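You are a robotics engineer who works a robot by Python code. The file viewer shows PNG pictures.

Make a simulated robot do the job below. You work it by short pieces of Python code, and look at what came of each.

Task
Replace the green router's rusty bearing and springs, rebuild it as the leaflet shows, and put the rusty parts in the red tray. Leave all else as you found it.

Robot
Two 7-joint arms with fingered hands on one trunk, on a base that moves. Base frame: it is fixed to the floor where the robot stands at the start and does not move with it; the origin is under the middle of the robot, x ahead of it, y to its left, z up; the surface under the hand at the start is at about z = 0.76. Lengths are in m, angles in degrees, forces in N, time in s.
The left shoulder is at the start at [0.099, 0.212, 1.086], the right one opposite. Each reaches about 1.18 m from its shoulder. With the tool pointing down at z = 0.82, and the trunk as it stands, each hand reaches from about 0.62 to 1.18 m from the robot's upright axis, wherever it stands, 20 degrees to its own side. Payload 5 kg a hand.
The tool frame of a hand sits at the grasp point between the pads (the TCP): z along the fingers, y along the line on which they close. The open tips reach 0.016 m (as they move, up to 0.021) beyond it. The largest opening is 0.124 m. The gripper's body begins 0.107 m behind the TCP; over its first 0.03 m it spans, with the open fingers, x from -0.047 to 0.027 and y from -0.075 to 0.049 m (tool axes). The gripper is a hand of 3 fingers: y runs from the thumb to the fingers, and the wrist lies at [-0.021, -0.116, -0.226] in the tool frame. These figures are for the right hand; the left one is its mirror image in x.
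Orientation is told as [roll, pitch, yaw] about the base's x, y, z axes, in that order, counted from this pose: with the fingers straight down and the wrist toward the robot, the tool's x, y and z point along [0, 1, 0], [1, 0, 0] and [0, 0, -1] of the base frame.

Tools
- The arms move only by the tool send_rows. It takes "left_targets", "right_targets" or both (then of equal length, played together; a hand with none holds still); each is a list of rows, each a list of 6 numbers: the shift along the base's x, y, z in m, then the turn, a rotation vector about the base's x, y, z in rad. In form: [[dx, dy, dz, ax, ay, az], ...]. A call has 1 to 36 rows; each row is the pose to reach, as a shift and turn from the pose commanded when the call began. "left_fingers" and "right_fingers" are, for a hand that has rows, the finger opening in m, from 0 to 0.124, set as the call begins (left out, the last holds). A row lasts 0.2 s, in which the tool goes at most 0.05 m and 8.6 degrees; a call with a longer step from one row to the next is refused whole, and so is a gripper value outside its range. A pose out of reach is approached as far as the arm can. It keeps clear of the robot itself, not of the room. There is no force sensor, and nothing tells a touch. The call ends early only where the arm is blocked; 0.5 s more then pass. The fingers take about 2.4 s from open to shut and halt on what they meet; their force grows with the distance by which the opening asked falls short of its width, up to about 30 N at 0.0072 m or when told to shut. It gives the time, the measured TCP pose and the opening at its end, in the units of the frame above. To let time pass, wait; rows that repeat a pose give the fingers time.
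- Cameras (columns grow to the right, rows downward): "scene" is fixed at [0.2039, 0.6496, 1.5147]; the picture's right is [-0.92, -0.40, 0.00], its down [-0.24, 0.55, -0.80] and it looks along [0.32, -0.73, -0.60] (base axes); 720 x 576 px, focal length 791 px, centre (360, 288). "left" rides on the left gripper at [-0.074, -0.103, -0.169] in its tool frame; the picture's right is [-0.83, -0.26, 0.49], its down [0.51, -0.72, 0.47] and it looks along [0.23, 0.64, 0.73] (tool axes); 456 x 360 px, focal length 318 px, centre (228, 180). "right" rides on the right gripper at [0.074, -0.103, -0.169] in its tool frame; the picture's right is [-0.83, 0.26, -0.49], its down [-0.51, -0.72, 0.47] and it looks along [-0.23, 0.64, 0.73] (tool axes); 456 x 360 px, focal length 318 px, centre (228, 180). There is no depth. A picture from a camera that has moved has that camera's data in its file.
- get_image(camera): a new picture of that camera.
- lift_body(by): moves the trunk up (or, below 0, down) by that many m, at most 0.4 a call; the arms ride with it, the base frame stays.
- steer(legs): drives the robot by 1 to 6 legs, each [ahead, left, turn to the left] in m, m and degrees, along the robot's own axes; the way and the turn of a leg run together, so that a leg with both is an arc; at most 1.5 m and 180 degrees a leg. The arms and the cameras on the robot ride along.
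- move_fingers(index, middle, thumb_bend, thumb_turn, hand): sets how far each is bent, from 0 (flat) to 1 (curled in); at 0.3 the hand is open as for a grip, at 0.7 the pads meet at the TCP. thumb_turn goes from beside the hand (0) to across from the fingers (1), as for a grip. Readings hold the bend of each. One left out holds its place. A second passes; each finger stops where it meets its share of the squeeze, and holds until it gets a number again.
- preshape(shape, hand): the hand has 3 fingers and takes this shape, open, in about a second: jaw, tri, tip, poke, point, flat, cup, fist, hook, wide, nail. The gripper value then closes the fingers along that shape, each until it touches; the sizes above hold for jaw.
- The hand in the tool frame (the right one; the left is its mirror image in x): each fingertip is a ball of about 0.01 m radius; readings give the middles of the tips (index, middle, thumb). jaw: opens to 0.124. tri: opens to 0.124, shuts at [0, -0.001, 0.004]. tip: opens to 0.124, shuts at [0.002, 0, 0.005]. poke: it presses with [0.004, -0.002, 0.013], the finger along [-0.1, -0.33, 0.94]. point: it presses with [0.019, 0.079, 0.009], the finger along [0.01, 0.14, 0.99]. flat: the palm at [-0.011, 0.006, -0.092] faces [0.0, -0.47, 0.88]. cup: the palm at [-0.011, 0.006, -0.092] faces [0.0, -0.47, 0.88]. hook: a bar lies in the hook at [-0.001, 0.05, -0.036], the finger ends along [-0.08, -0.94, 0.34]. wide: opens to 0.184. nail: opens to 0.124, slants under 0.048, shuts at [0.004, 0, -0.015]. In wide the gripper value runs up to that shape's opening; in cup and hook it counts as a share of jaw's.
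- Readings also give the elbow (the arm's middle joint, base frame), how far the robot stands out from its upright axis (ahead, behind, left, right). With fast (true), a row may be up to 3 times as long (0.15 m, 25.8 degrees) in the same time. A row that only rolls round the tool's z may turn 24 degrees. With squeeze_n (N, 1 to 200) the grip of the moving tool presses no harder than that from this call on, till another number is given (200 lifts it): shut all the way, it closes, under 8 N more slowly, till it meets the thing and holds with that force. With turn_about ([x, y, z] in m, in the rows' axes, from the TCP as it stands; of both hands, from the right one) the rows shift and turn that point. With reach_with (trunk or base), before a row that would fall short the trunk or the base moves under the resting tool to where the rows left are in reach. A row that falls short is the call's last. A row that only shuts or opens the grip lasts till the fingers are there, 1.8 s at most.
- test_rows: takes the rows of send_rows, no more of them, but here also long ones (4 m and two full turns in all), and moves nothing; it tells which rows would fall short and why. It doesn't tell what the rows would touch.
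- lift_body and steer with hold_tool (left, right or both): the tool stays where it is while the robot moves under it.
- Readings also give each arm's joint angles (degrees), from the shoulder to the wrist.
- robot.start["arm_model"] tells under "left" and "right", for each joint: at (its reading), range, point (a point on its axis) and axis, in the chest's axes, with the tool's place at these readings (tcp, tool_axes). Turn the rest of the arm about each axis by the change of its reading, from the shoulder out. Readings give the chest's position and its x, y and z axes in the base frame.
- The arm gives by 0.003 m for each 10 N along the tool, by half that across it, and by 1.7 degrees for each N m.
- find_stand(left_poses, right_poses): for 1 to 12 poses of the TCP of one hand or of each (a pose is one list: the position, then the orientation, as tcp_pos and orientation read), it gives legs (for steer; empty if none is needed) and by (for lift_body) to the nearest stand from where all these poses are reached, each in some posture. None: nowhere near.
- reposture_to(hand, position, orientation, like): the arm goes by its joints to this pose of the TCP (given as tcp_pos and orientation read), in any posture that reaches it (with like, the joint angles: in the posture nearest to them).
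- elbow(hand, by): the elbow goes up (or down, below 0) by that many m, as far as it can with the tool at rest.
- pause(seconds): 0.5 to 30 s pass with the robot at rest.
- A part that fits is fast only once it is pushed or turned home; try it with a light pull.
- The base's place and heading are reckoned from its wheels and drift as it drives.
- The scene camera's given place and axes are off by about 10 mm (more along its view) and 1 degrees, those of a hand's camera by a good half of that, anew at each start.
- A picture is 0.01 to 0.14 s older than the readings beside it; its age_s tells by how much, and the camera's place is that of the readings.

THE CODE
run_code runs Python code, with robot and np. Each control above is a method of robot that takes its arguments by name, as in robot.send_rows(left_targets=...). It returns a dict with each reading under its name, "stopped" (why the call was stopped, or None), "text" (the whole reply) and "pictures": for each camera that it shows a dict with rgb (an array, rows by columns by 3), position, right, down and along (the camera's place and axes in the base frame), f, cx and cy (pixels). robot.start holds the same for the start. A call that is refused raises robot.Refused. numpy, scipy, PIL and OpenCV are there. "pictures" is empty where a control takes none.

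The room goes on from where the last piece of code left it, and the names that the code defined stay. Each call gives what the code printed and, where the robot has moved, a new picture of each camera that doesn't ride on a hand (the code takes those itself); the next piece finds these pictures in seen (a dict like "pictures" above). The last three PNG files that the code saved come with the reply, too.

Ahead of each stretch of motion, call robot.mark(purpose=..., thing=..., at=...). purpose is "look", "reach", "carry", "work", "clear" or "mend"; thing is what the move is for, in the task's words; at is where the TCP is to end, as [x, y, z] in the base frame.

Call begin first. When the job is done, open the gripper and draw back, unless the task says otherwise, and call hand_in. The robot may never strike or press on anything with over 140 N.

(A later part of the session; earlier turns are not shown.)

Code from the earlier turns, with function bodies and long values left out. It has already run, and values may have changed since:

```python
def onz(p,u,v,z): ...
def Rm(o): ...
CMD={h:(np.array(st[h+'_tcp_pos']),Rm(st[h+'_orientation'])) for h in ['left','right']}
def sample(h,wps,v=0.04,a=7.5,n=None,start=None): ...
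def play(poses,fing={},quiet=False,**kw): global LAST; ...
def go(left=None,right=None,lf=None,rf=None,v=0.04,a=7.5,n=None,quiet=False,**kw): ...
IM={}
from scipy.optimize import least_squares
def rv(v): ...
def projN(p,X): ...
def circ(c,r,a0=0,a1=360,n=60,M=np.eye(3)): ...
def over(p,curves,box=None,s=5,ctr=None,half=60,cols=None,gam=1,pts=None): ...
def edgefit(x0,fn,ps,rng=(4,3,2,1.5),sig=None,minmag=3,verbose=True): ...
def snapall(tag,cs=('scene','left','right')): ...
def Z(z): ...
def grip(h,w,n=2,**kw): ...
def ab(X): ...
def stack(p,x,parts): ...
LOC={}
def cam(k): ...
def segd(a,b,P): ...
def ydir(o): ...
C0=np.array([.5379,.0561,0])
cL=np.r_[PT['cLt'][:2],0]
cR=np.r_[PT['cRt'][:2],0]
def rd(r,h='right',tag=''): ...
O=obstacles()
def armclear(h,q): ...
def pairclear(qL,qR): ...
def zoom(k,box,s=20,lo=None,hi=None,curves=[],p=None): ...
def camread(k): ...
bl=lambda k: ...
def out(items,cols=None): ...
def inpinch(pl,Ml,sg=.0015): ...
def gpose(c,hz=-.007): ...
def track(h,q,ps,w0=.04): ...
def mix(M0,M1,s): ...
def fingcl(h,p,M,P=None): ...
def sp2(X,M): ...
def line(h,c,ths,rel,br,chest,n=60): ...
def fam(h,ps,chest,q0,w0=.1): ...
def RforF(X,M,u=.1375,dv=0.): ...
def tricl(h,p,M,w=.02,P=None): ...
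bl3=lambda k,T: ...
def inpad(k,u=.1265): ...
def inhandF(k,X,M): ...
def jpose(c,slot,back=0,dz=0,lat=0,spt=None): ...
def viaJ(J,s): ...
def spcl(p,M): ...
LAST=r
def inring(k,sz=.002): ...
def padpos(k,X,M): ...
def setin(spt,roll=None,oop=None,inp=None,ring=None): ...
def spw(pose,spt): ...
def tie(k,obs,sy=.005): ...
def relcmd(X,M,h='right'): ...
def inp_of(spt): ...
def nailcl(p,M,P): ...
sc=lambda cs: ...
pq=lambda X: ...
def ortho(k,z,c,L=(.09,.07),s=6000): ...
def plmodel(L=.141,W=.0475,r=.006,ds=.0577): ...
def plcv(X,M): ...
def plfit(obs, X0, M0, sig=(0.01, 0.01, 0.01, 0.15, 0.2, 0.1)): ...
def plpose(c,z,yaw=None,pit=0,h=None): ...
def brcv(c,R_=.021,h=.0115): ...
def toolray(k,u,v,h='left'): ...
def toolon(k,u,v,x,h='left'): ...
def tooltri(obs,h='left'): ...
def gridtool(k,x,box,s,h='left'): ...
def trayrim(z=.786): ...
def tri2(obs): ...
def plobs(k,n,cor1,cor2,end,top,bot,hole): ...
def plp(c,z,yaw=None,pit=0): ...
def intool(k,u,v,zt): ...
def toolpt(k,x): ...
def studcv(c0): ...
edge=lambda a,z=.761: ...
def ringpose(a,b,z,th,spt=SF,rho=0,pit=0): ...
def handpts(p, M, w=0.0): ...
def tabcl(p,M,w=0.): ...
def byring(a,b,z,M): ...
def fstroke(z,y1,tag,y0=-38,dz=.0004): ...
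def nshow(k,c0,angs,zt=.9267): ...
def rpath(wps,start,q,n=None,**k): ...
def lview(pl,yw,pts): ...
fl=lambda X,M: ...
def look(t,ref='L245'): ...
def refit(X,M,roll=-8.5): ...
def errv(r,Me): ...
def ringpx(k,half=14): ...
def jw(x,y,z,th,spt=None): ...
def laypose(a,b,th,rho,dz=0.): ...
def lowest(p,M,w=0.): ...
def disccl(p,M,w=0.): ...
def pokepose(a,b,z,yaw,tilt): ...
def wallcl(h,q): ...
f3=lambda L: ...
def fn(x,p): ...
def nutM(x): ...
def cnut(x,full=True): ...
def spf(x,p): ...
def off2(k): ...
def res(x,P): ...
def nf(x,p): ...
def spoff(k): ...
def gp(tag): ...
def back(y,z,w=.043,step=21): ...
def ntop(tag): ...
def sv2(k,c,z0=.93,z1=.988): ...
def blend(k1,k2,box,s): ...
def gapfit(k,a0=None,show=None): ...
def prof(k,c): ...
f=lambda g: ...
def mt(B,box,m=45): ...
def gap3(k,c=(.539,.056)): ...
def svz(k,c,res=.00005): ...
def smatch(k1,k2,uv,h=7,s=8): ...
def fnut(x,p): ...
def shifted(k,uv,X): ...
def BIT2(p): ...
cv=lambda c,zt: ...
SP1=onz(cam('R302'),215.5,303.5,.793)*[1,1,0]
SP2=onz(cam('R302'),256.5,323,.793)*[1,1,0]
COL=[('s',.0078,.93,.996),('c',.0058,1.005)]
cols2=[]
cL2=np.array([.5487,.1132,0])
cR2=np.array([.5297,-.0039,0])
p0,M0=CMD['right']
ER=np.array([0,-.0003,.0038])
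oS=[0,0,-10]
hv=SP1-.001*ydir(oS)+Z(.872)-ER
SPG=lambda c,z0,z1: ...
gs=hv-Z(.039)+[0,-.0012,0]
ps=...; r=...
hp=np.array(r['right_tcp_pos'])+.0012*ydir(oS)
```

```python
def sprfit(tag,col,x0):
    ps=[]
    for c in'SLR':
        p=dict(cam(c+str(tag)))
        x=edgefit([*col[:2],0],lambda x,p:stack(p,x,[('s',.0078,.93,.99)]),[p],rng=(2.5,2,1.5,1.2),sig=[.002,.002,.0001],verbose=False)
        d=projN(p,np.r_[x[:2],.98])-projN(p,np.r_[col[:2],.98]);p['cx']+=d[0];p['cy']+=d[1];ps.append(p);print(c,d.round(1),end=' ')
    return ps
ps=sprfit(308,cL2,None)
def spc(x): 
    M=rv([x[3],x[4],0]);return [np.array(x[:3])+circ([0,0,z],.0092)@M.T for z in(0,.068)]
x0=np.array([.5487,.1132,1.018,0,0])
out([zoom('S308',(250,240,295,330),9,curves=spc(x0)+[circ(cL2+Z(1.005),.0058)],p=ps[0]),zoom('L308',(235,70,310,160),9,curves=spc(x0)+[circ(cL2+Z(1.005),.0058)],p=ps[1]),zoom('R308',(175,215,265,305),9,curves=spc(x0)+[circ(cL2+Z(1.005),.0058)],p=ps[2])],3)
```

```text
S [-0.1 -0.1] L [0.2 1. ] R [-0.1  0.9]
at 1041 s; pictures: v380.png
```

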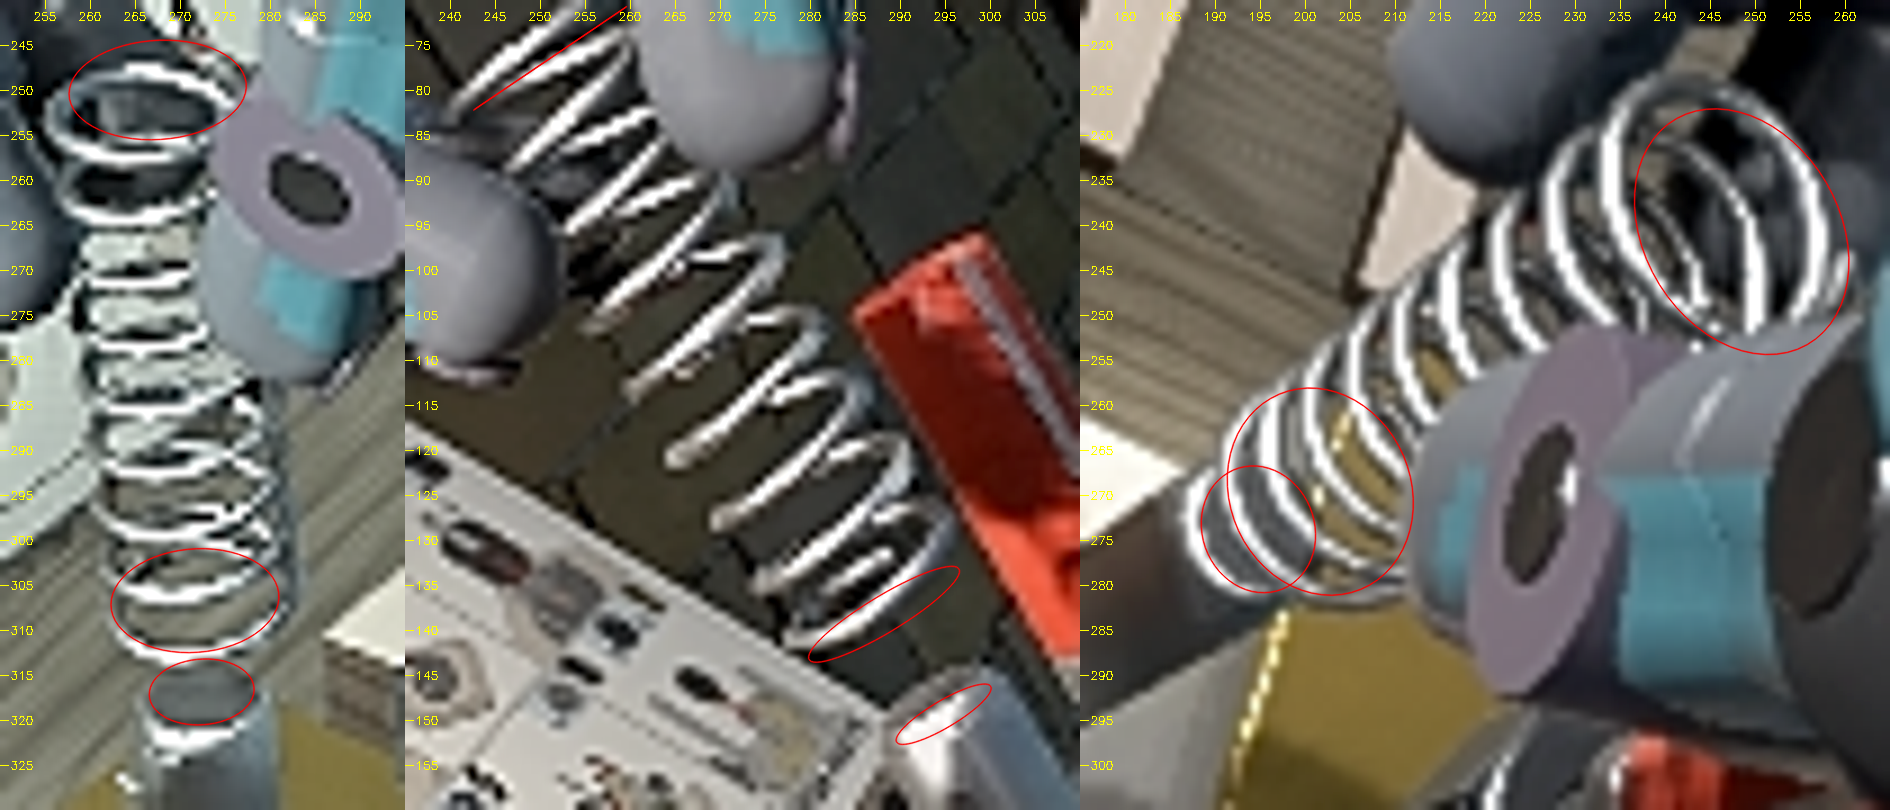

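```python
def tri3(ps,uvs,x0):
    s=least_squares(lambda X:np.concatenate([projN(p,X)-u for p,u in zip(ps,uvs) if u is not None]),x0,x_scale=1e-3);return s.x,s.fun.round(1)
Tt,e1=tri3(ps,[(266,252.3),(250,74.5),(245.3,238)],cL2+Z(1.086));Tb,e2=tri3(ps,[(272.7,307.3),(286.7,135.5),(198.3,271)],cL2+Z(1.018))
print(Tt-cL2,e1,Tb-cL2,e2,np.degrees((Tt-Tb)[:2]/.068),np.array(LAST['right_tcp_pos'])-cL2)
```

```text
[-0.0008  0.0042  1.0878] [-0.1 -1.4 -0.2  0.5 -0.7  0.7] [-0.0029  0.0043  1.0215] [-0.9 -0.2  1.7 -0.4  0.2 -0.7] [ 1.7405 -0.0043] [0.0004 0.0023 1.0762]
at 1041 s; pictures: none, as the robot has not moved
```

```python
p0,M0=CMD['right'];M1=rv(np.radians([0,-1.5,0]))@M0;p1=p0+[.0009,-.0035,0]
r=play({'right':[(p1-Z(d),M1) for d in(.004,.010,.015,.020,.025,.029)]},quiet=True);rd(r);print(r['right_fingertips'])
snapall(309);LOC['R309']=camread('R309');LOC['L309']=camread('L309')
out([zoom('S309',(250,260,295,350),8),zoom('L309',(250,90,325,180),8),zoom('R309',(175,215,265,305),8)],3)
```

```text
t 1043.2 w 0.0084 [0.5481, 0.1101, 1.046] [0.3, -1.1, -9.8] err [-0.3 -0.1  4.8] [0.0122, 0.0083, 0.0047] [0.001, -0.0188, 0.0027] None 
[[0.0122, 0.0083, 0.0047], [-0.0122, 0.0121, 0.005], [0.001, -0.0188, 0.0027]]
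at 1043 s; pictures: scene, v381.png
```

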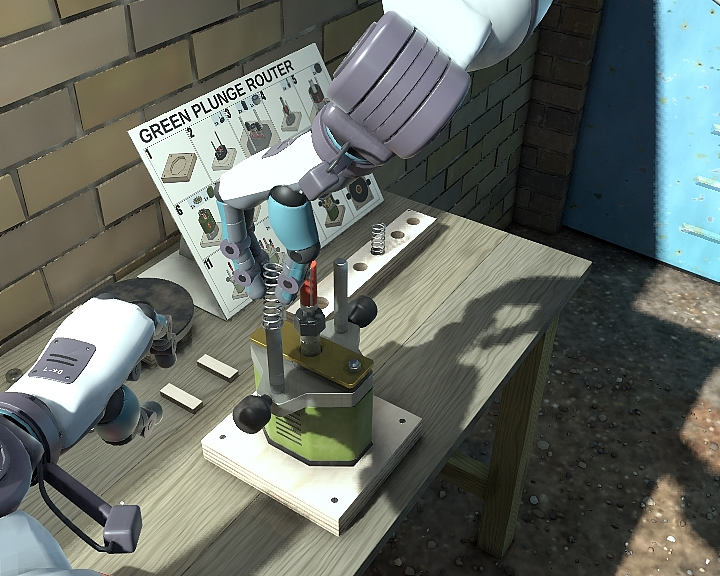

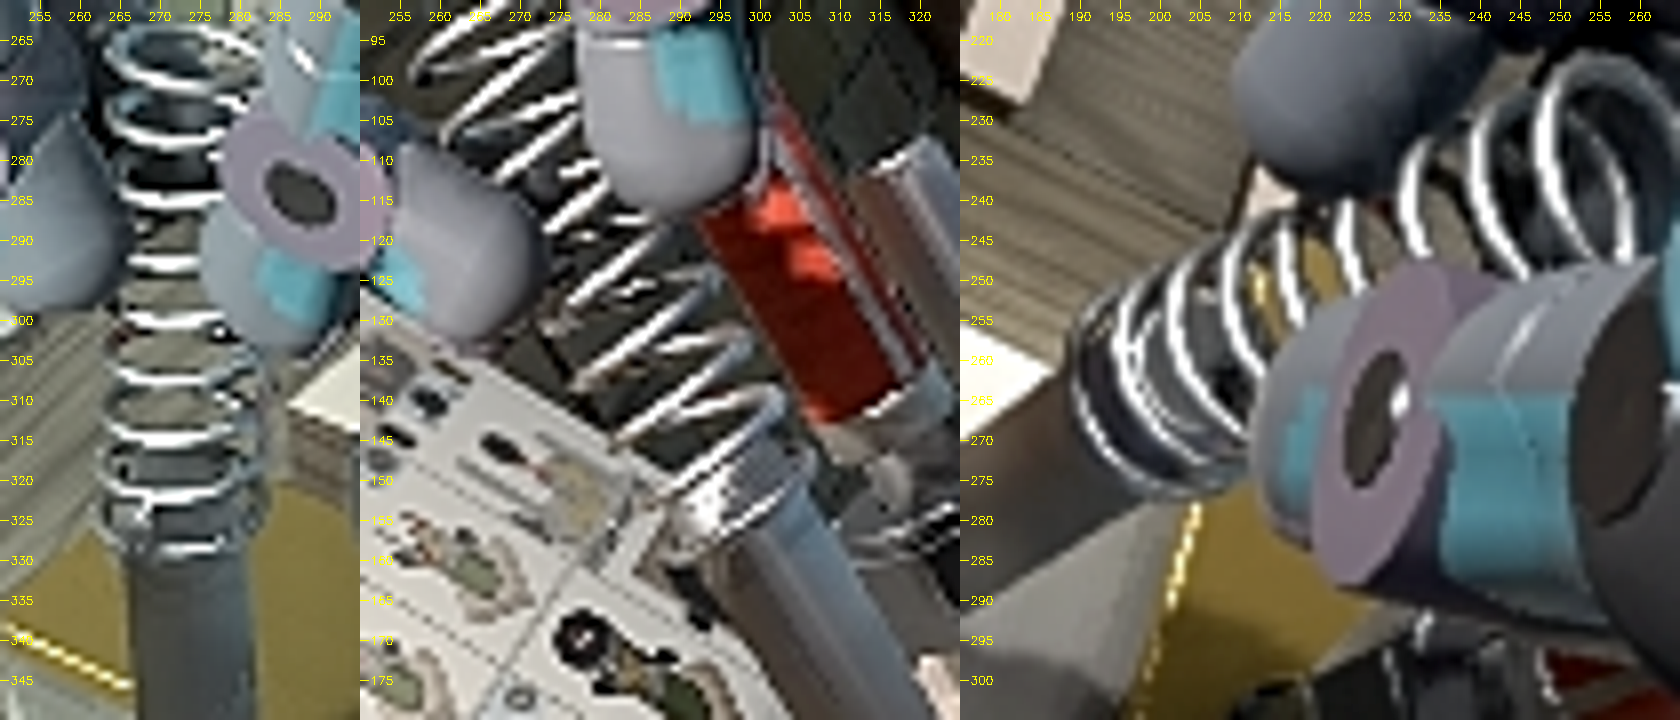

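```python
ps=sprfit(309,cL2,None);x0=np.array([*cL2[:2],.997,0,0])
out([zoom('S309',(250,252,295,342),9,curves=spc(x0)+[circ(cL2+Z(1.005),.0058)],p=ps[0]),zoom('L309',(245,80,320,170),9,curves=spc(x0)+[circ(cL2+Z(1.005),.0058)],p=ps[1]),zoom('R309',(185,205,275,295),9,curves=spc(x0)+[circ(cL2+Z(1.005),.0058)],p=ps[2])],3)
```

```text
S [-0.2  0.5] L [0.7 1.3] R [-1.1  0.5]
at 1043 s; pictures: v382.png
```

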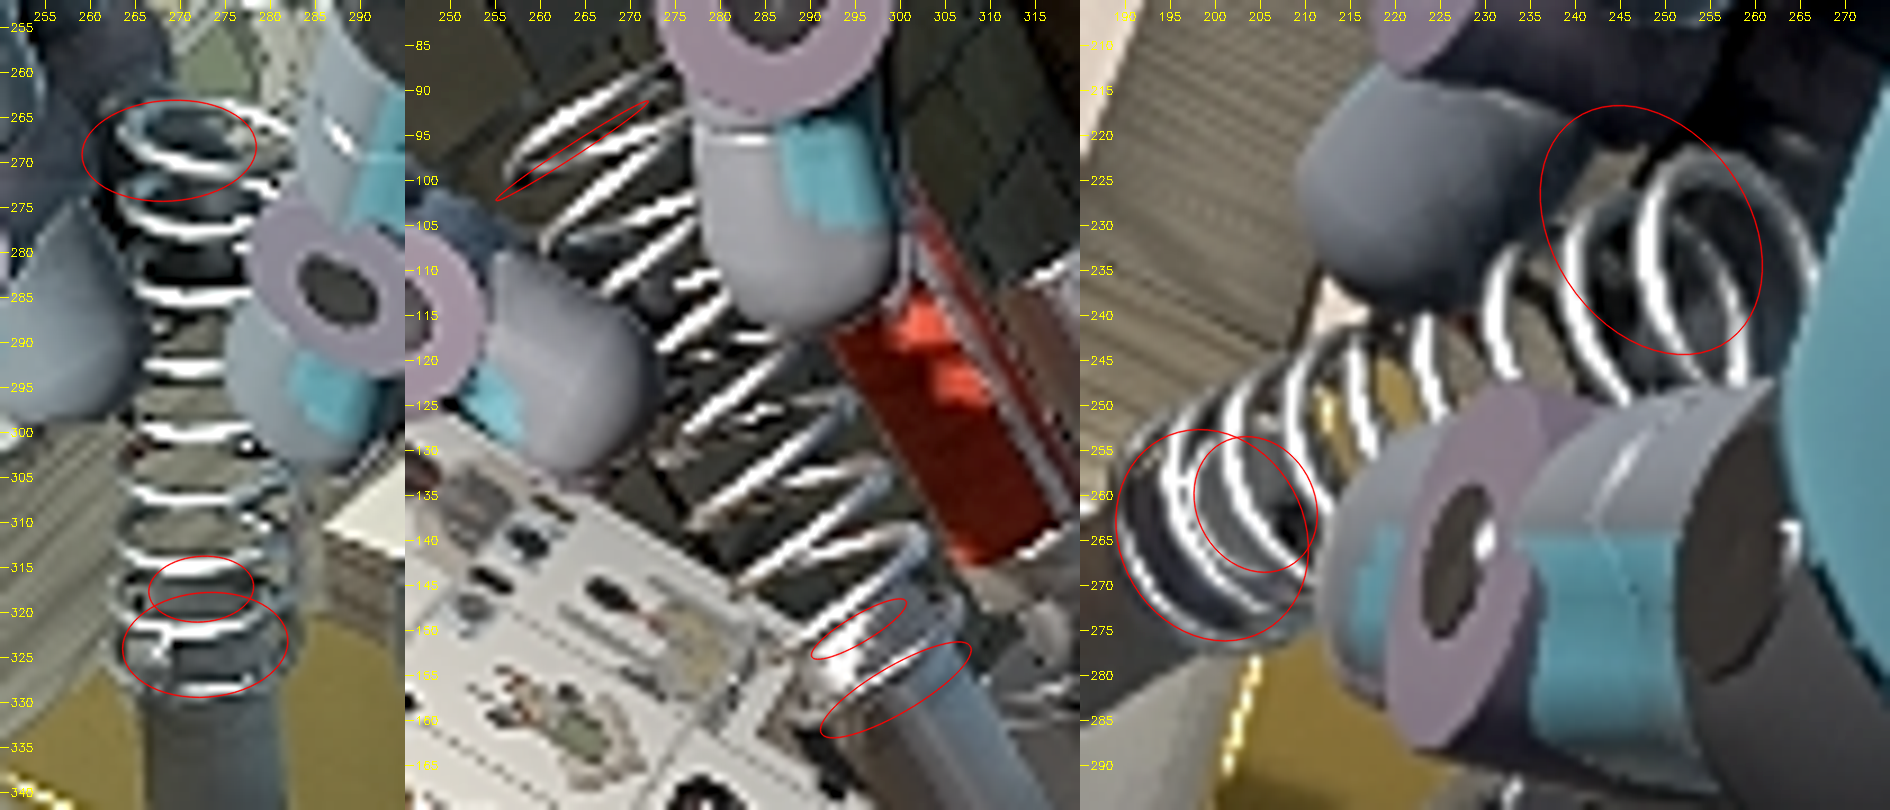

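```python
Tt,e1=tri3(ps,[(272.8,266.7),(266,93),(258,235)],cL2+Z(1.066));Tb,e2=tri3(ps,[(272.6,323.3),(297,153.3),(200.5,265)],cL2+Z(1.0))
print(Tt-cL2,e1,Tb-cL2,e2)
d=-(Tt-Tb)*[1,1,0]*.68+np.array([.0004,-.0004,0])*0;print(d)
p0,M0=CMD['right'];M1=Rm(oS)
r=play({'right':[(p0+d*.6+Z(.001),mix(M0,M1,.6)),(p0+d+Z(.001),M1),(p0+d-Z(.003),M1),(p0+d-Z(.008),M1),(p0+d-Z(.012),M1)]},quiet=True);rd(r);print(r['right_fingertips'])
snapall(310);LOC['R310']=camread('R310');LOC['L310']=camread('L310');ps=sprfit(310,cL2,None);x0=np.array([*cL2[:2],.987,0,0])
out([zoom('S310',(250,258,295,348),9,curves=spc(x0),p=ps[0]),zoom('L310',(250,88,325,178),9,curves=spc(x0),p=ps[1]),zoom('R310',(185,205,275,295),9,curves=spc(x0),p=ps[2])],3)
```

```text
[-0.0019 -0.0057  1.0661] [ 0.7 -1.5 -0.3  0.5 -0.8  0.2] [-0.0012  0.0014  1.0005] [ 0.4 -1.2  1.7  0.4 -0.4 -1.2]
[0.0005 0.0048 0.    ]
 t 1044.9 w 0.0082 [0.5496, 0.1135, 1.034] [0.3, -0.1, -9.8] err [ 0.7 -1.5  4.8] [0.0122, 0.0083, 0.0047] [0.0002, -0.0186, 0.0035] None 
[[0.0122, 0.0083, 0.0047], [-0.0123, 0.0131, 0.006], [0.0002, -0.0186, 0.0035]]
S [0.  0.7] L [0.9 1.2] R [-1.9  1.6]
at 1045 s; pictures: scene, v383.png
```

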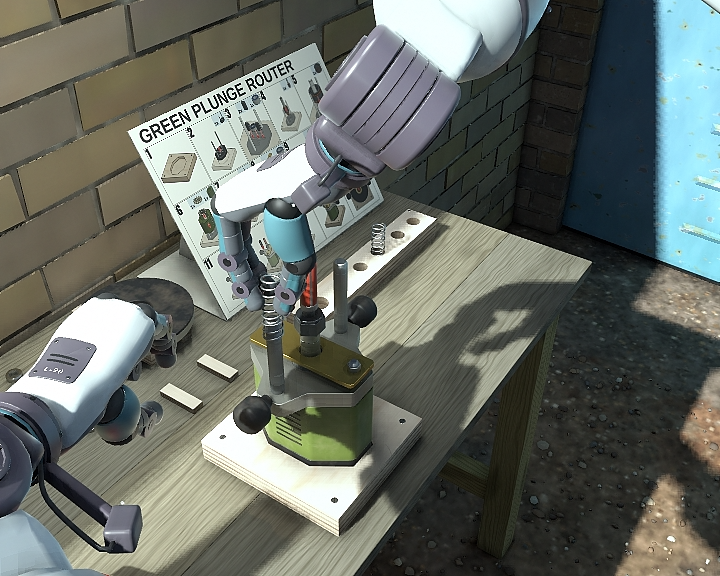

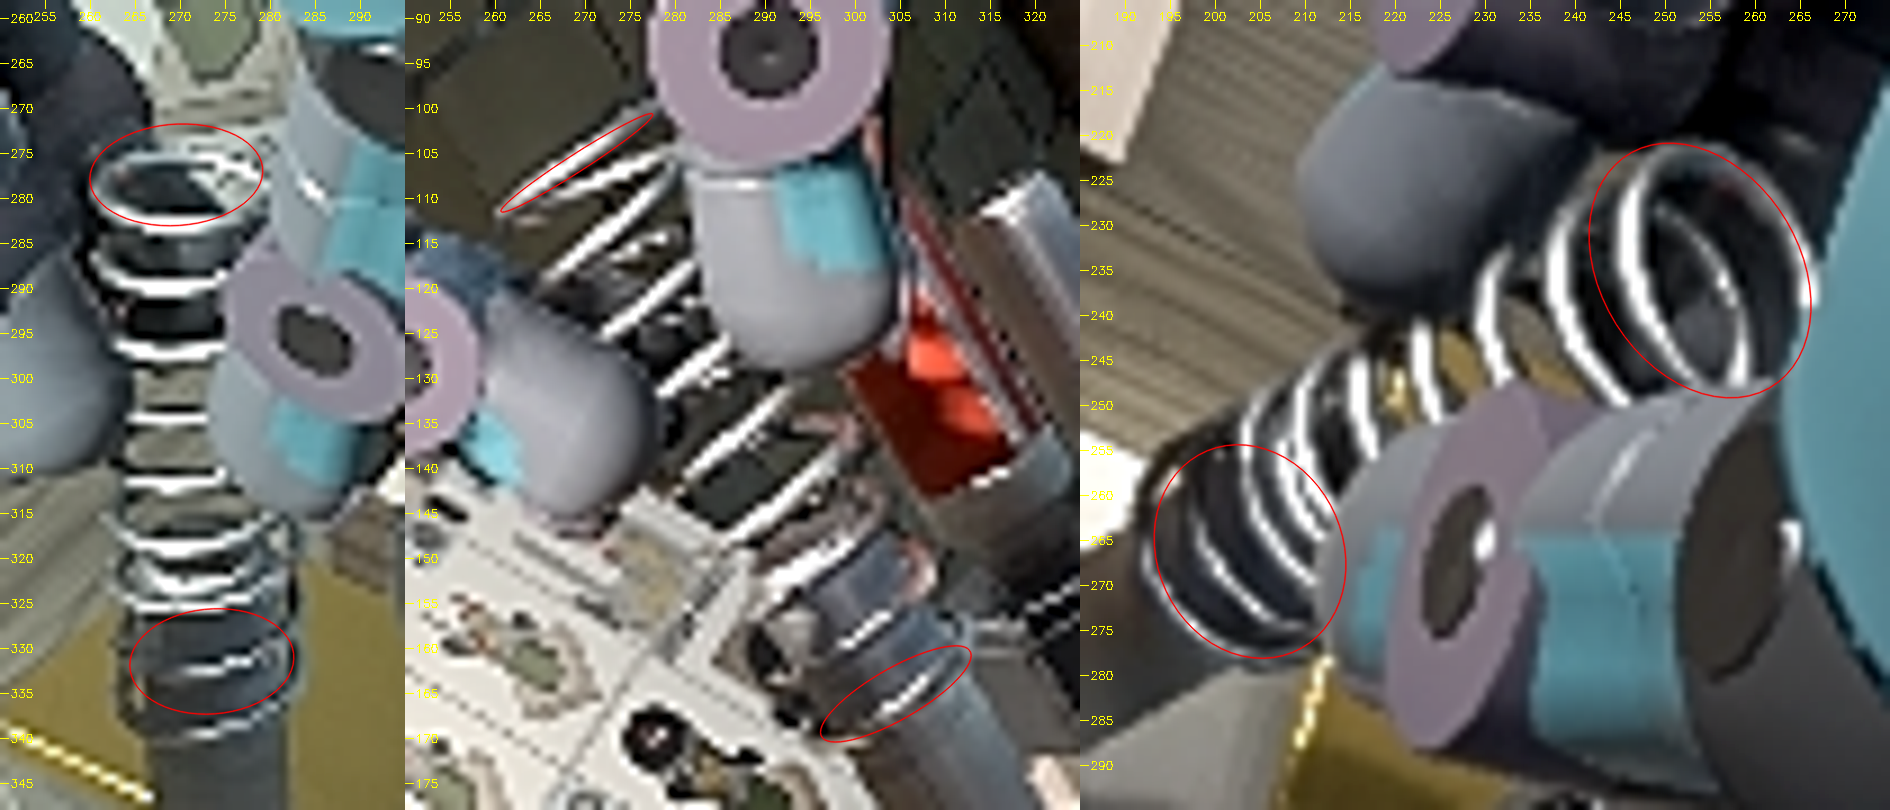

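```python
p0,M0=CMD['right'];p1=p0+[-.0004,.0003,0]
r=go(right=[(p1-Z(.012),M0,.008),(p1-Z(.07),M0,.014),(p1-Z(.083),M0,.006)],quiet=True);rd(r);print(r['right_fingertips'])
snapall(311);LOC['R311']=camread('R311');LOC['L311']=camread('L311');x0=np.array([*cL2[:2],.906,0,0])
out([zoom('S311',(245,305,305,410),7,curves=spc(x0),p=ps[0]),zoom('S34',(245,305,305,410),7),zoom('S26',(245,305,305,410),7),zoom('L311',(280,135,375,245),7,curves=spc(x0),p=ps[1]|{'rgb':IM['L311']['rgb']}),zoom('R311',(185,205,275,295),8)],3)
```

```text
t 1047.2 w 0.008 [0.5486, 0.1171, 0.9545] [0.4, -0.4, -9.8] err [0.1 1.8 8.3] [0.0122, 0.0083, 0.0047] [-0.0003, -0.0172, 0.0031] None 
[[0.0122, 0.0083, 0.0047], [-0.0123, 0.0131, 0.006], [-0.0003, -0.0172, 0.0031]]
at 1047 s; pictures: scene, v384.png
```

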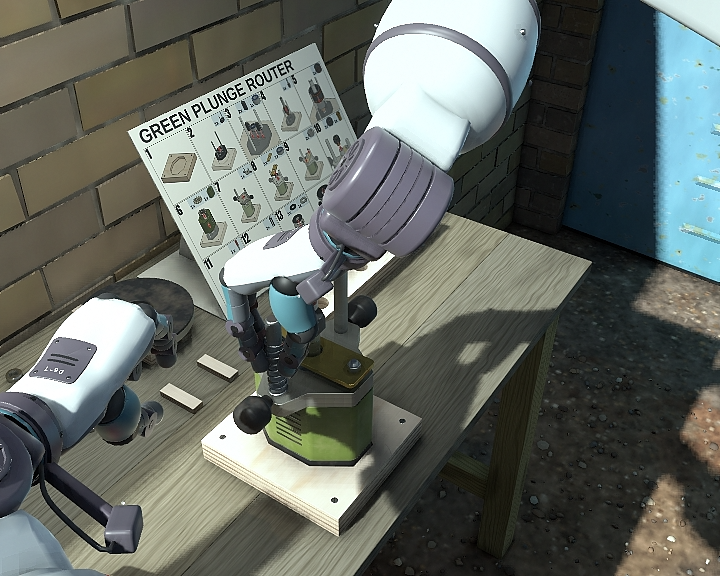

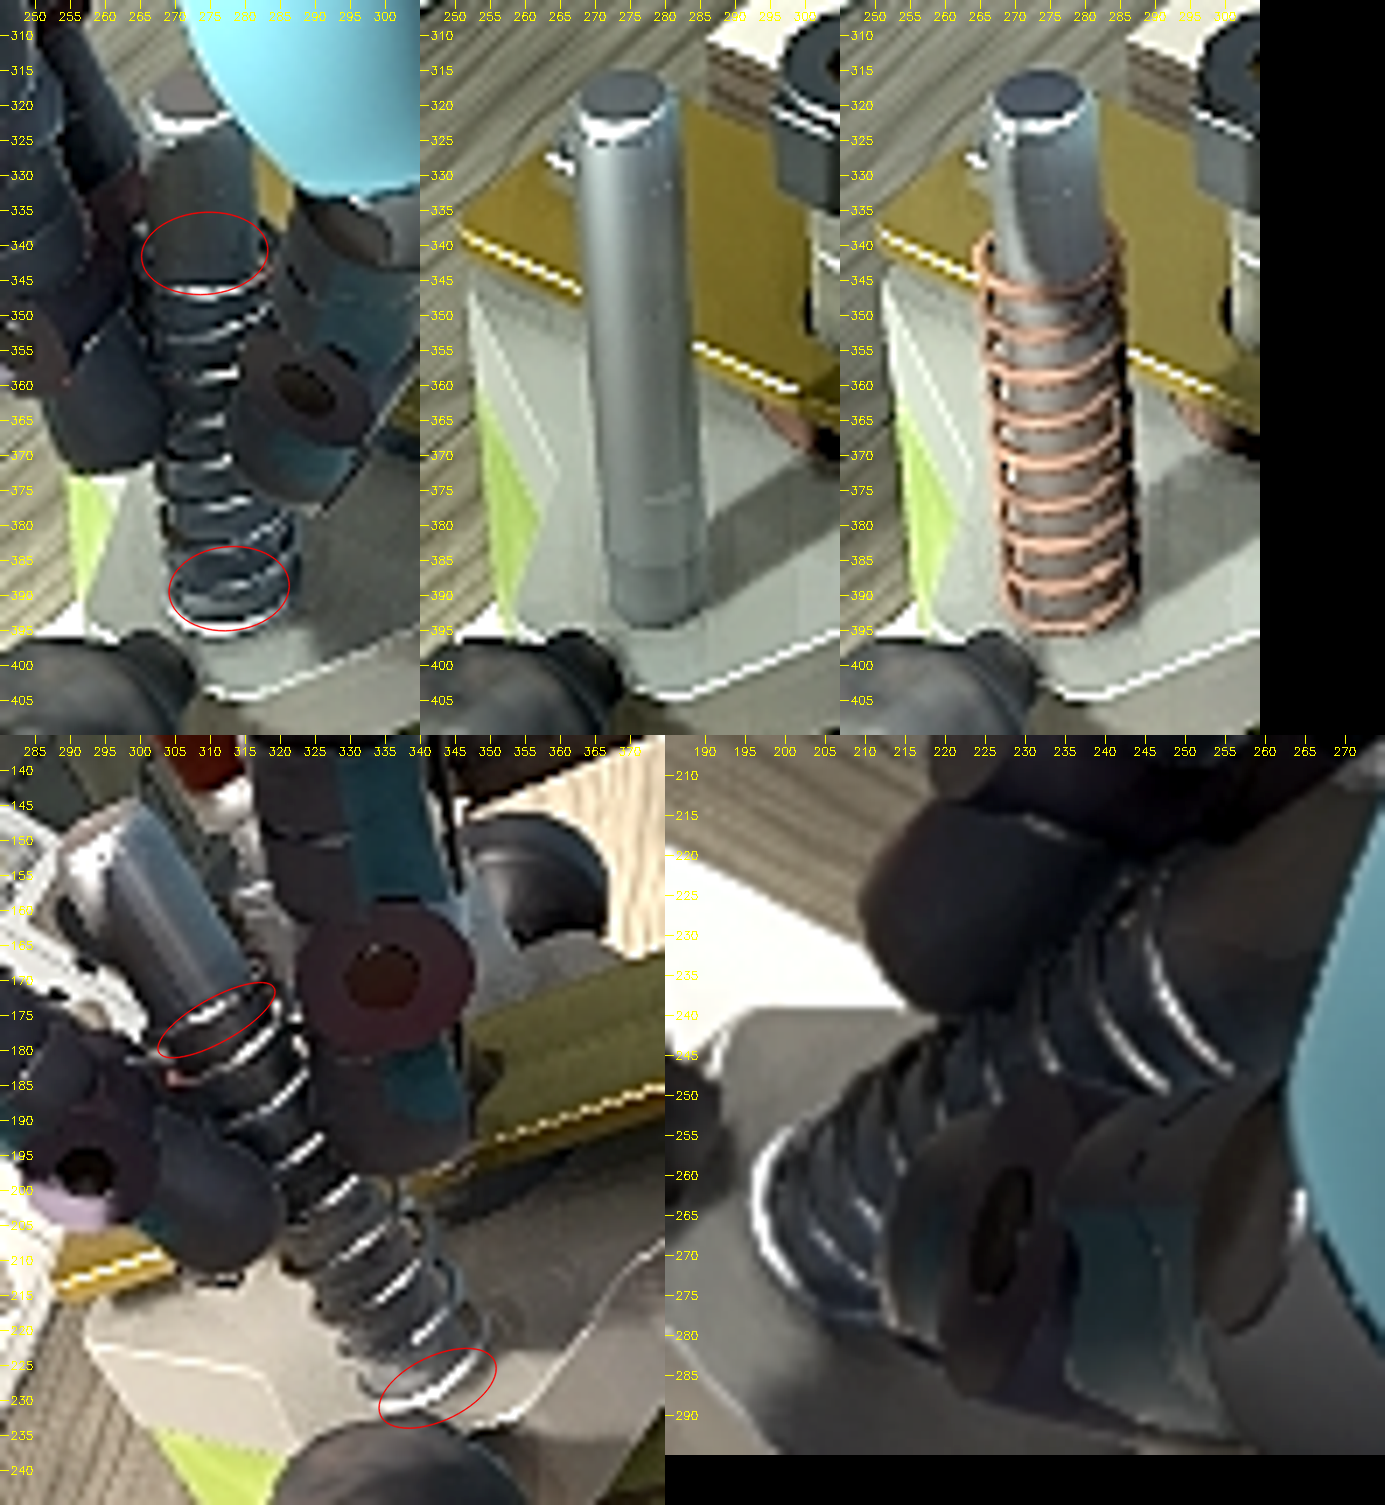

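```python
p0,M0=CMD['right']
robot.mark(purpose='clear',thing='first new spring',at=[float(v) for v in p0+Z(.09)])
r=play({'right':[(p0+Z(.002),M0)]*2},{'right':.042},quiet=True);rd(r)
ER=np.array([.0004,0,.004]);hv=SP2+.0005*ydir(oS)+Z(.872)-ER
robot.mark(purpose='reach',thing='second new spring',at=[float(v) for v in hv-Z(.039)])
wps=[(p0+Z(.012),oS,.008),(p0+Z(.09),oS,.03),([.585,.09,1.07],oS),([.615,-.03,1.06],oS),([.62,-.22,.98],oS),(hv+Z(.04),oS),(hv,oS,.022)]
ps_=sample('right',wps);print(f3(min(segd(a,b,O['bit']).min()-r_-.009 for a,b,r_ in handpts(p,M,.042)) for p,M in ps_))
r=play({'right':ps_},quiet=True);rd(r)
snapall(312);LOC['R312']=camread('R312');LOC['L312']=camread('L312')
for nm,uv in(('cL top',(272,321)),('knobR low',(370,323)),('plate corner',(351,385)),('frame corner',(351,400))): print(nm,[smatch('S47',k,uv) for k in('S307','S312')])
out([zoom('R312',(170,215,270,315),7,curves=SPG(SP2,.793,.843)),zoom('S312',(245,245,385,410),5)],2)
```

```text
t 1048.1 w 0.0141 [0.5488, 0.1151, 0.9516] [0.1, -0.1, -9.9] err [ 0.3 -0.2  3.4] [0.0127, 0.0122, 0.0048] [0.001, -0.0207, 0.0041] None 
[0.01, 0.016, 0.033, 0.033, 0.033, 0.031, 0.023, 0.041, 0.069, 0.096, 0.124, 0.156, 0.189, 0.224, 0.257, 0.288, 0.32, 0.338, 0.339, 0.339]
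 t 1052.8 w 0.0429 [0.6182, -0.3194, 0.8718] [0.1, -0.1, -9.9] err [-0.6  2.1  3.8] [0.0115, 0.0317, 0.0038] [-0.0009, -0.0321, 0.0039] None 
cL top [(np.float64(0.0), np.float64(-1.88), 0.68), (np.float64(0.38), np.float64(-0.88), 0.71)]
knobR low [(np.float64(0.5), np.float64(-0.88), 0.97), (np.float64(-0.25), np.float64(-0.62), 0.96)]
plate corner [(np.float64(-0.25), np.float64(-0.88), 0.86), (np.float64(0.38), np.float64(-0.75), 0.82)]
frame corner [(np.float64(-1.25), np.float64(-1.12), 0.95), (np.float64(0.5), np.float64(-1.0), 0.96)]
at 1053 s; pictures: scene, v385.png
```

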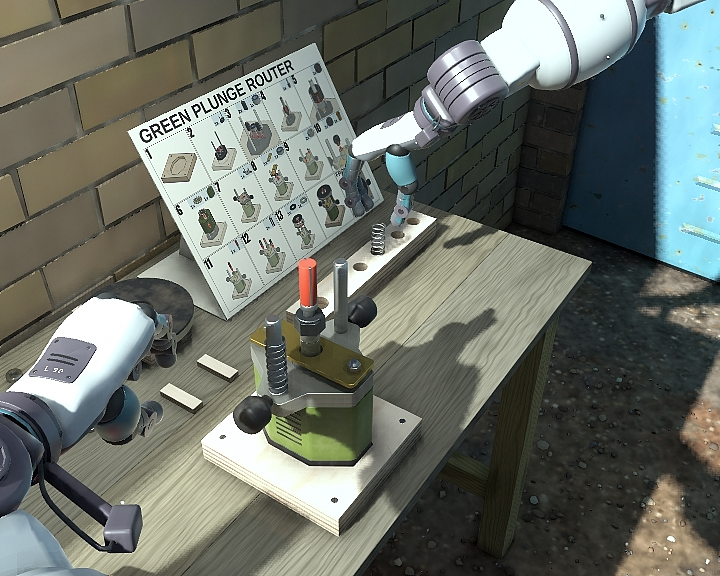

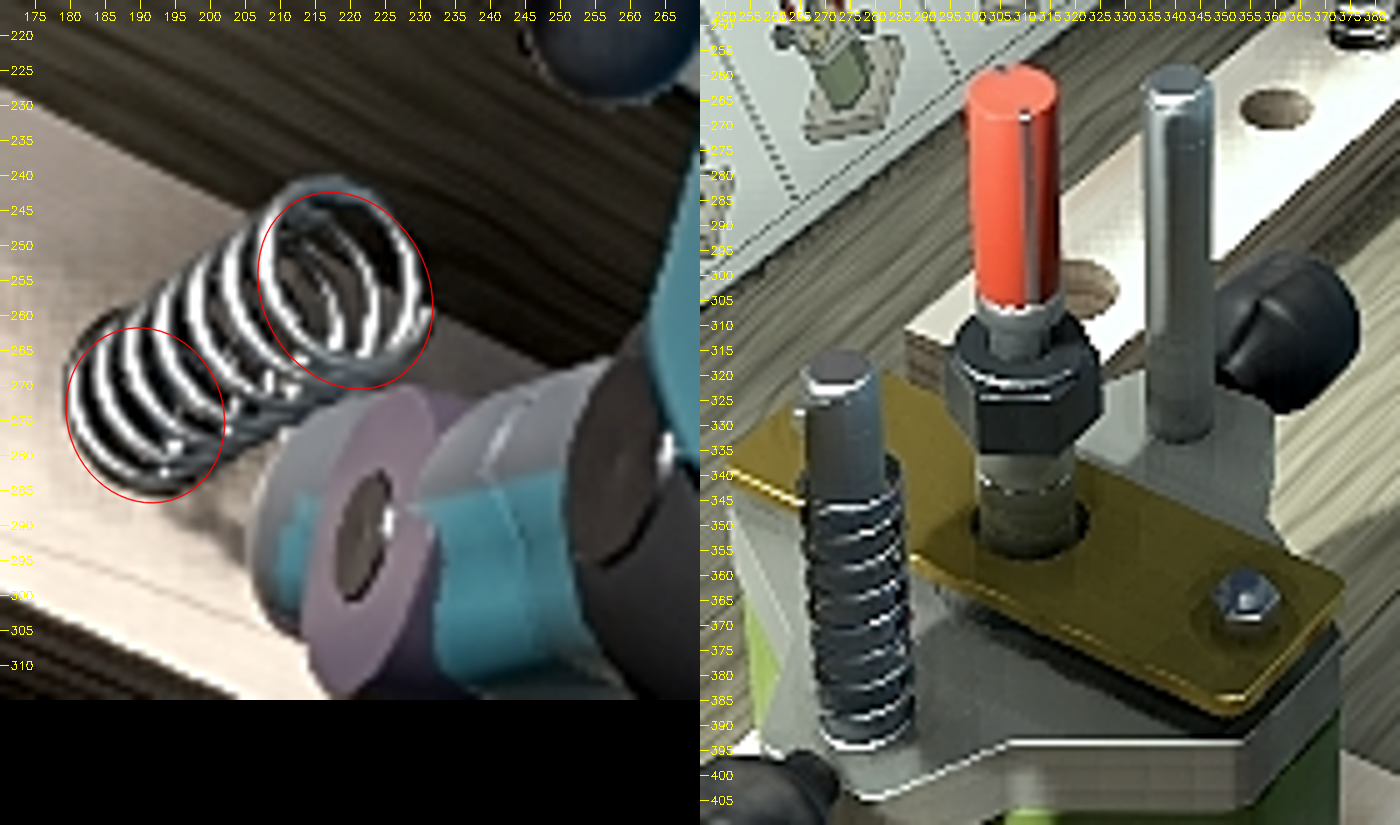

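```python
gs=hv-Z(.041)+[.0012,-.0012,0]
r=go(right=[(gs+Z(.02),oS,.013),(gs,oS,.009)],quiet=True);rd(r)
r=grip('right',0,n=4,squeeze_n=12)
for c,nm in((cL2,'cL'),(cR2,'cR')): print(nm,edgefit([*c[:2],0],lambda x,p:stack(p,x,[('s',.0078,.98 if nm=='cL' else .95,.996),('c',.0058,1.005)]),[cam('S312')],rng=(3,2,1.5,1.2),sig=[.003,.003,.00005],verbose=False),edgefit([*c[:2],0],lambda x,p:stack(p,x,[('s',.0078,.98 if nm=='cL' else .95,.996),('c',.0058,1.005)]),[cam('S300')],rng=(3,2,1.5,1.2),sig=[.003,.003,.00005],verbose=False))
if .006<r['right_gripper_width']<.02:
    cR3=np.array([.5302,-.0030,0]);hc=cR3+.001*ydir(oS)+Z(1.066)-ER
    robot.mark(purpose='carry',thing='second new spring (onto the right column)',at=[float(v) for v in hc-Z(.10)])
    wps=[(gs+Z(.01),oS,.008),(gs+Z(.04),oS,.018),([.61,-.28,.96],oS),([.565,-.13,1.075],oS),(hc+[.003,-.02,.028],oS,.03),(hc+Z(.014),oS,.015),(hc,oS,.009)]
    r=go(right=wps,quiet=True);rd(r);print(r['right_fingertips'],r['right_joint angles'])
snapall(313);LOC['R313']=camread('R313');LOC['L313']=camread('L313');ps=sprfit(313,cR3,None);x0=np.array([*cR3[:2],1.011,0,0]);cv=spc(x0)+[circ(cR3+Z(1.005),.0058)]
print([projN(p,cR3+Z(1.04)) for p in ps])
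out([zoom('S313',(318,190,363,280),9,curves=cv,p=ps[0]),zoom('L313',(270,45,345,135),9,curves=cv,p=ps[1]),zoom('R313',(180,210,270,300),9,curves=cv,p=ps[2])],3)
```

```text
t 1054.2 w 0.0429 [0.62, -0.322, 0.831] [0.1, -0.1, -9.9] err [-0.   0.7  4. ] [0.0115, 0.0317, 0.0038] [-0.0009, -0.0321, 0.0039] None 
right t 1056.3 w 0.0136 tips [[0.0119, 0.0165, 0.0051], [-0.0135, 0.0143, 0.0048], [0.002, -0.0184, 0.0029]] err [0.1 0.7 4.4] [0.1, -0.1, -9.9] None
cL [0.5474 0.1151 0.    ] [ 0.5483  0.1139 -0.    ]
cR [ 0.5299 -0.0037  0.    ] [ 0.5297 -0.0041  0.    ]
 t 1060.6 w 0.012 [0.5309, -0.0037, 1.0662] [0.1, 0.1, -9.8] err [ 0.1 -0.5  4.2] [0.0117, 0.0154, 0.0057] [-0.0004, -0.0182, 0.0044] None 
[[0.0117, 0.0154, 0.0057], [-0.0133, 0.0124, 0.0055], [-0.0004, -0.0182, 0.0044]] [150.1, 31.8, -105.7, 122.0, -106.2, 82.9, -79.1]
S [0.5 0.1] L [0.1 0. ] R [1.  1.9] [array([340.4437, 234.7004]), array([302.979 ,  86.6502]), array([218.872 , 257.5871])]
at 1061 s; pictures: scene, v386.png
```

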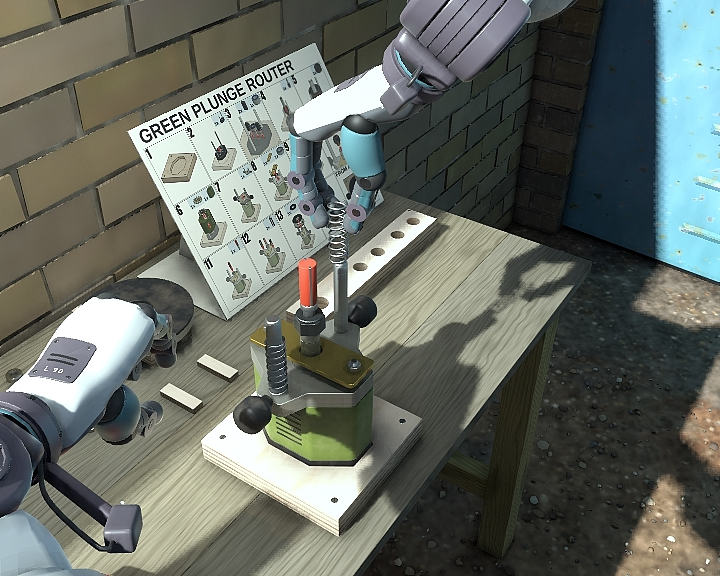

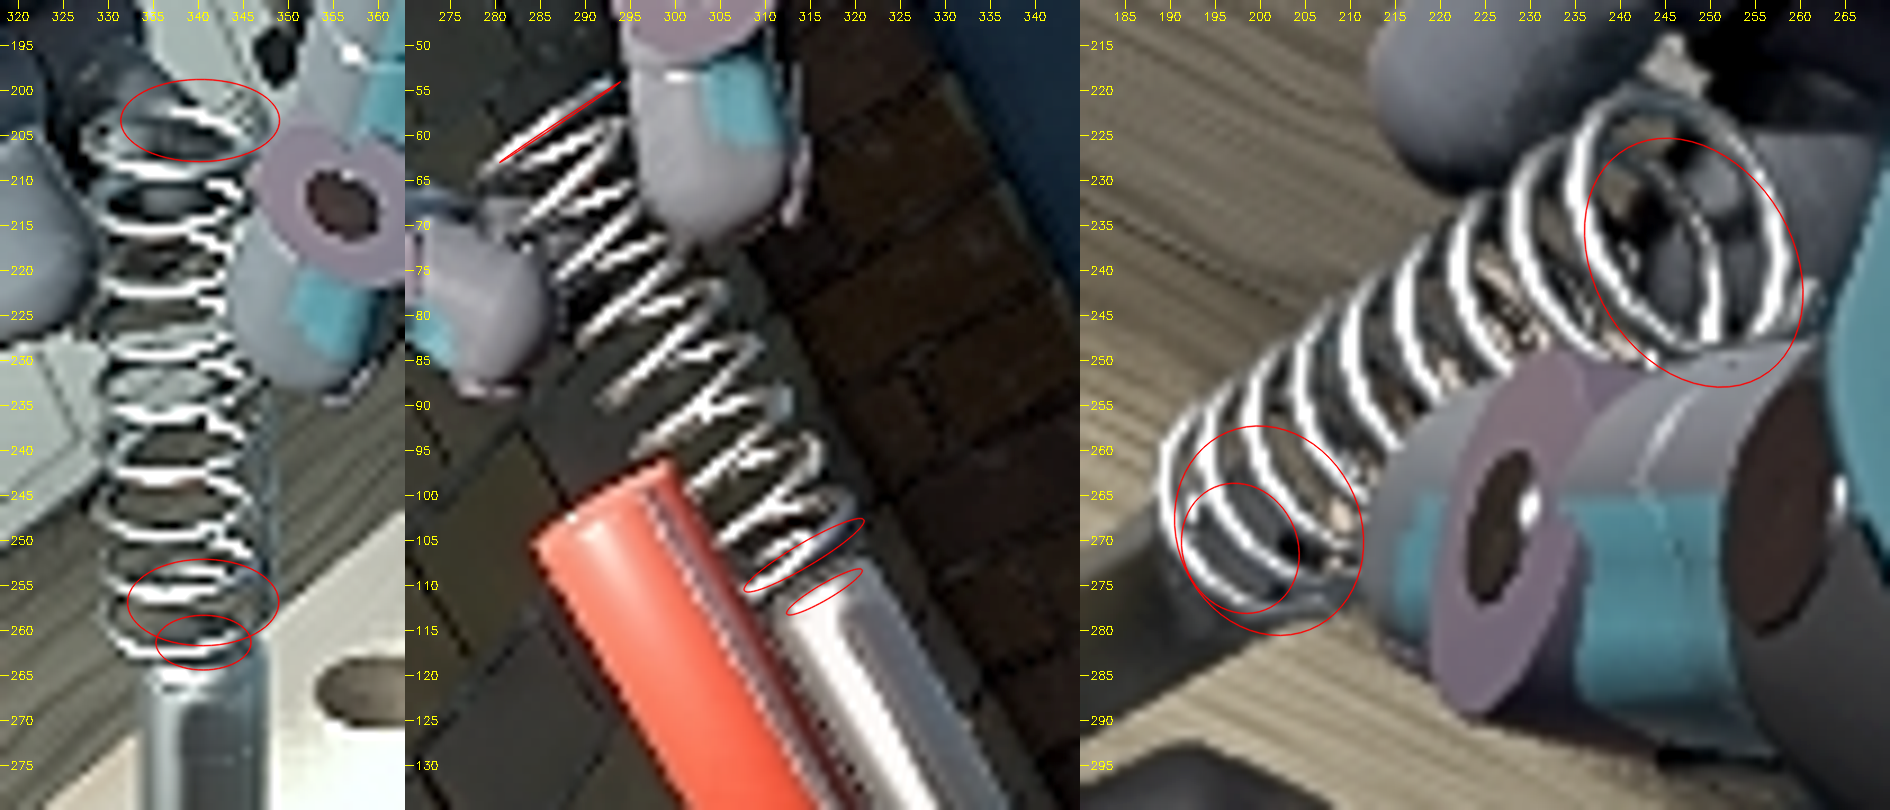

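```python
p0,M0=CMD['right'];p1=p0+[-.0013,-.0023,0]
r=play({'right':[(p1-Z(d),M0) for d in(.001,.004,.008,.012,.016,.02)]},quiet=True);rd(r);print(r['right_fingertips'])
snapall(314);LOC['R314']=camread('R314');LOC['L314']=camread('L314');ps=sprfit(314,cR3,None);x0=np.array([*cR3[:2],.991,0,0]);cv=spc(x0)
out([zoom('S314',(318,205,363,295),9,curves=cv,p=ps[0]),zoom('L314',(275,55,350,145),9,curves=cv,p=ps[1]),zoom('R314',(180,210,270,300),9,curves=cv,p=ps[2])],3)
```

```text
t 1062.3 w 0.012 [0.5299, -0.0051, 1.0442] [0.1, 0.1, -9.8] err [0.4 0.4 2.2] [0.0117, 0.0154, 0.0057] [-0.0004, -0.0182, 0.0044] None 
[[0.0117, 0.0154, 0.0057], [-0.0133, 0.0124, 0.0055], [-0.0004, -0.0182, 0.0044]]
S [0.6 0.3] L [0.1 0.1] R [0.9 1.8]
at 1062 s; pictures: scene, v387.png
```

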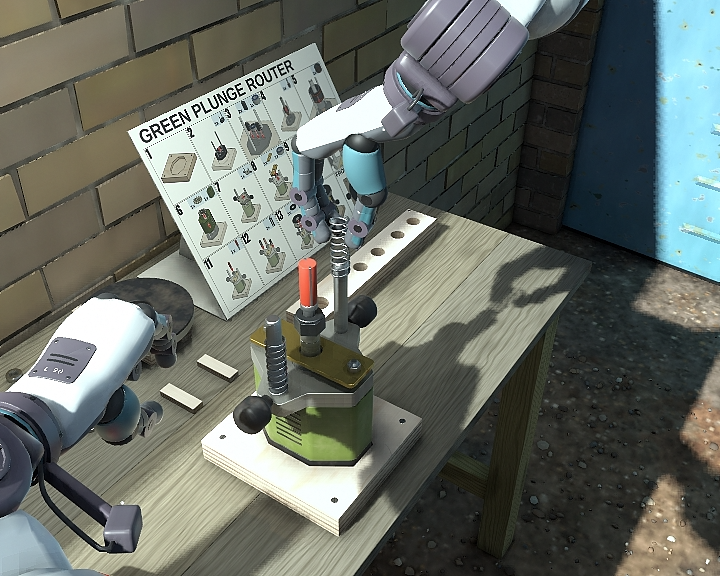

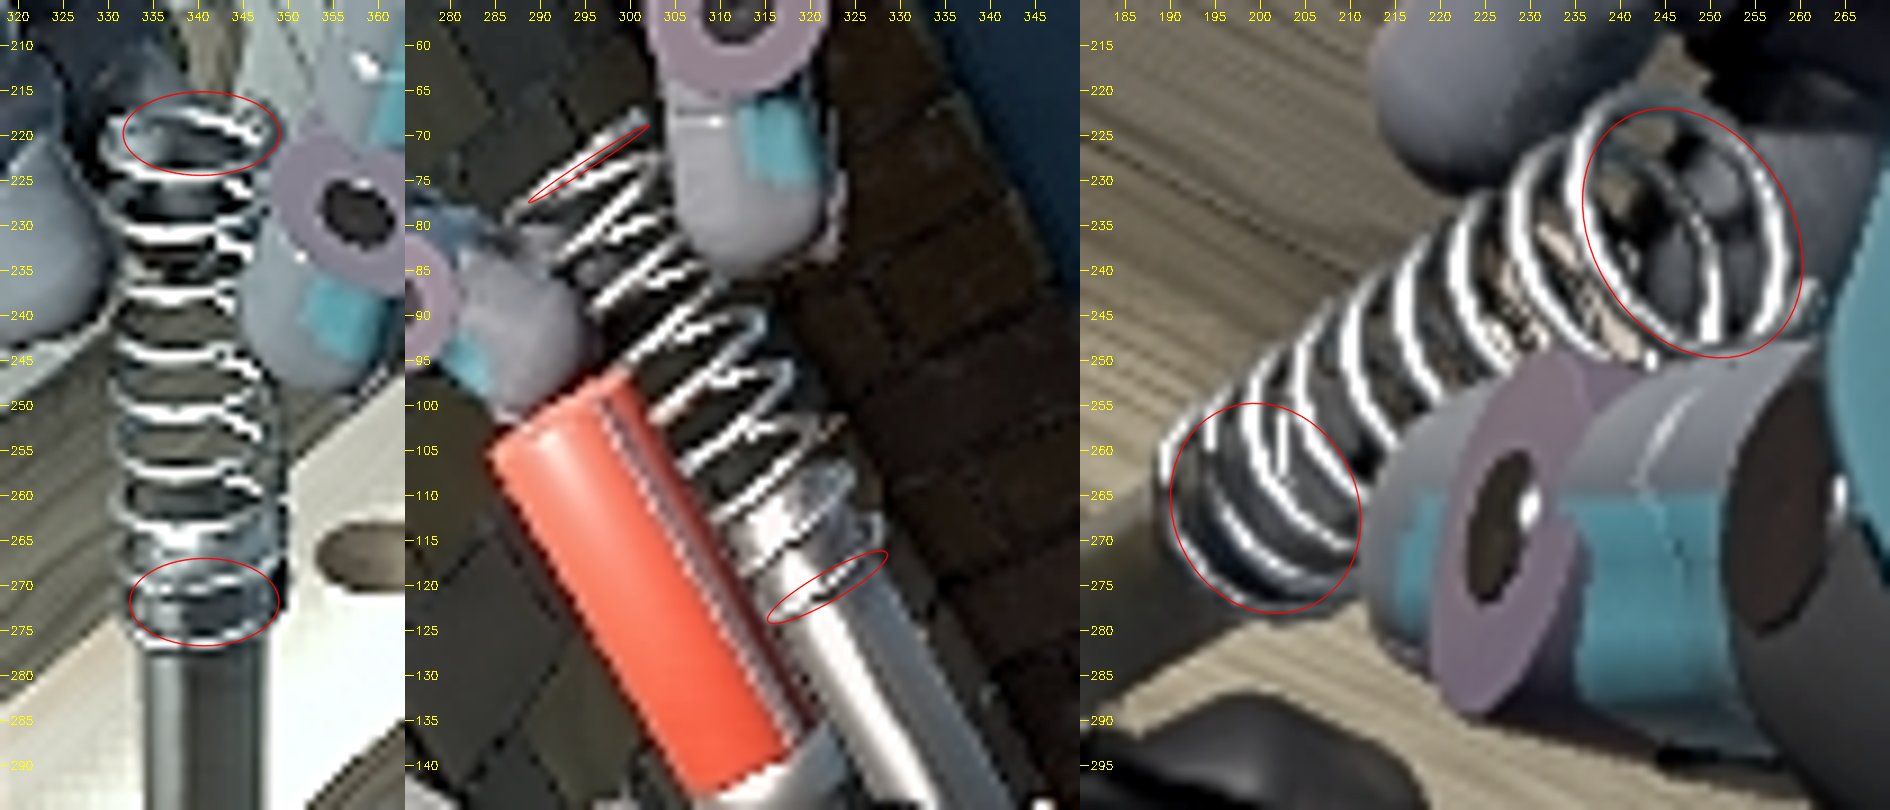

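```python
p0,M0=CMD['right'];p1=p0+[-.0006,-.0002,0]
r=go(right=[(p1-Z(.012),M0,.008),(p1-Z(.074),M0,.014),(p1-Z(.0875),M0,.006)],quiet=True);rd(r);print(r['right_fingertips'])
snapall(315);LOC['R315']=camread('R315');LOC['L315']=camread('L315');x0=np.array([*cR3[:2],.906,0,0])
out([zoom('S315',(315,250,370,345),7,curves=spc(x0)),zoom('S26',(315,250,370,345),7),zoom('S312',(315,250,370,345),7),zoom('R315',(180,210,270,300),7)],4)
```

```text
t 1064.8 w 0.0128 [0.5298, -0.0058, 0.9619] [0.1, -0.1, -9.8] err [ 0.9 -0.1  7.4] [0.0116, 0.0156, 0.0039] [-0.0004, -0.0182, 0.0044] None 
[[0.0116, 0.0156, 0.0039], [-0.0106, 0.0127, 0.0038], [-0.0004, -0.0182, 0.0044]]
at 1065 s; pictures: scene, v388.png
```

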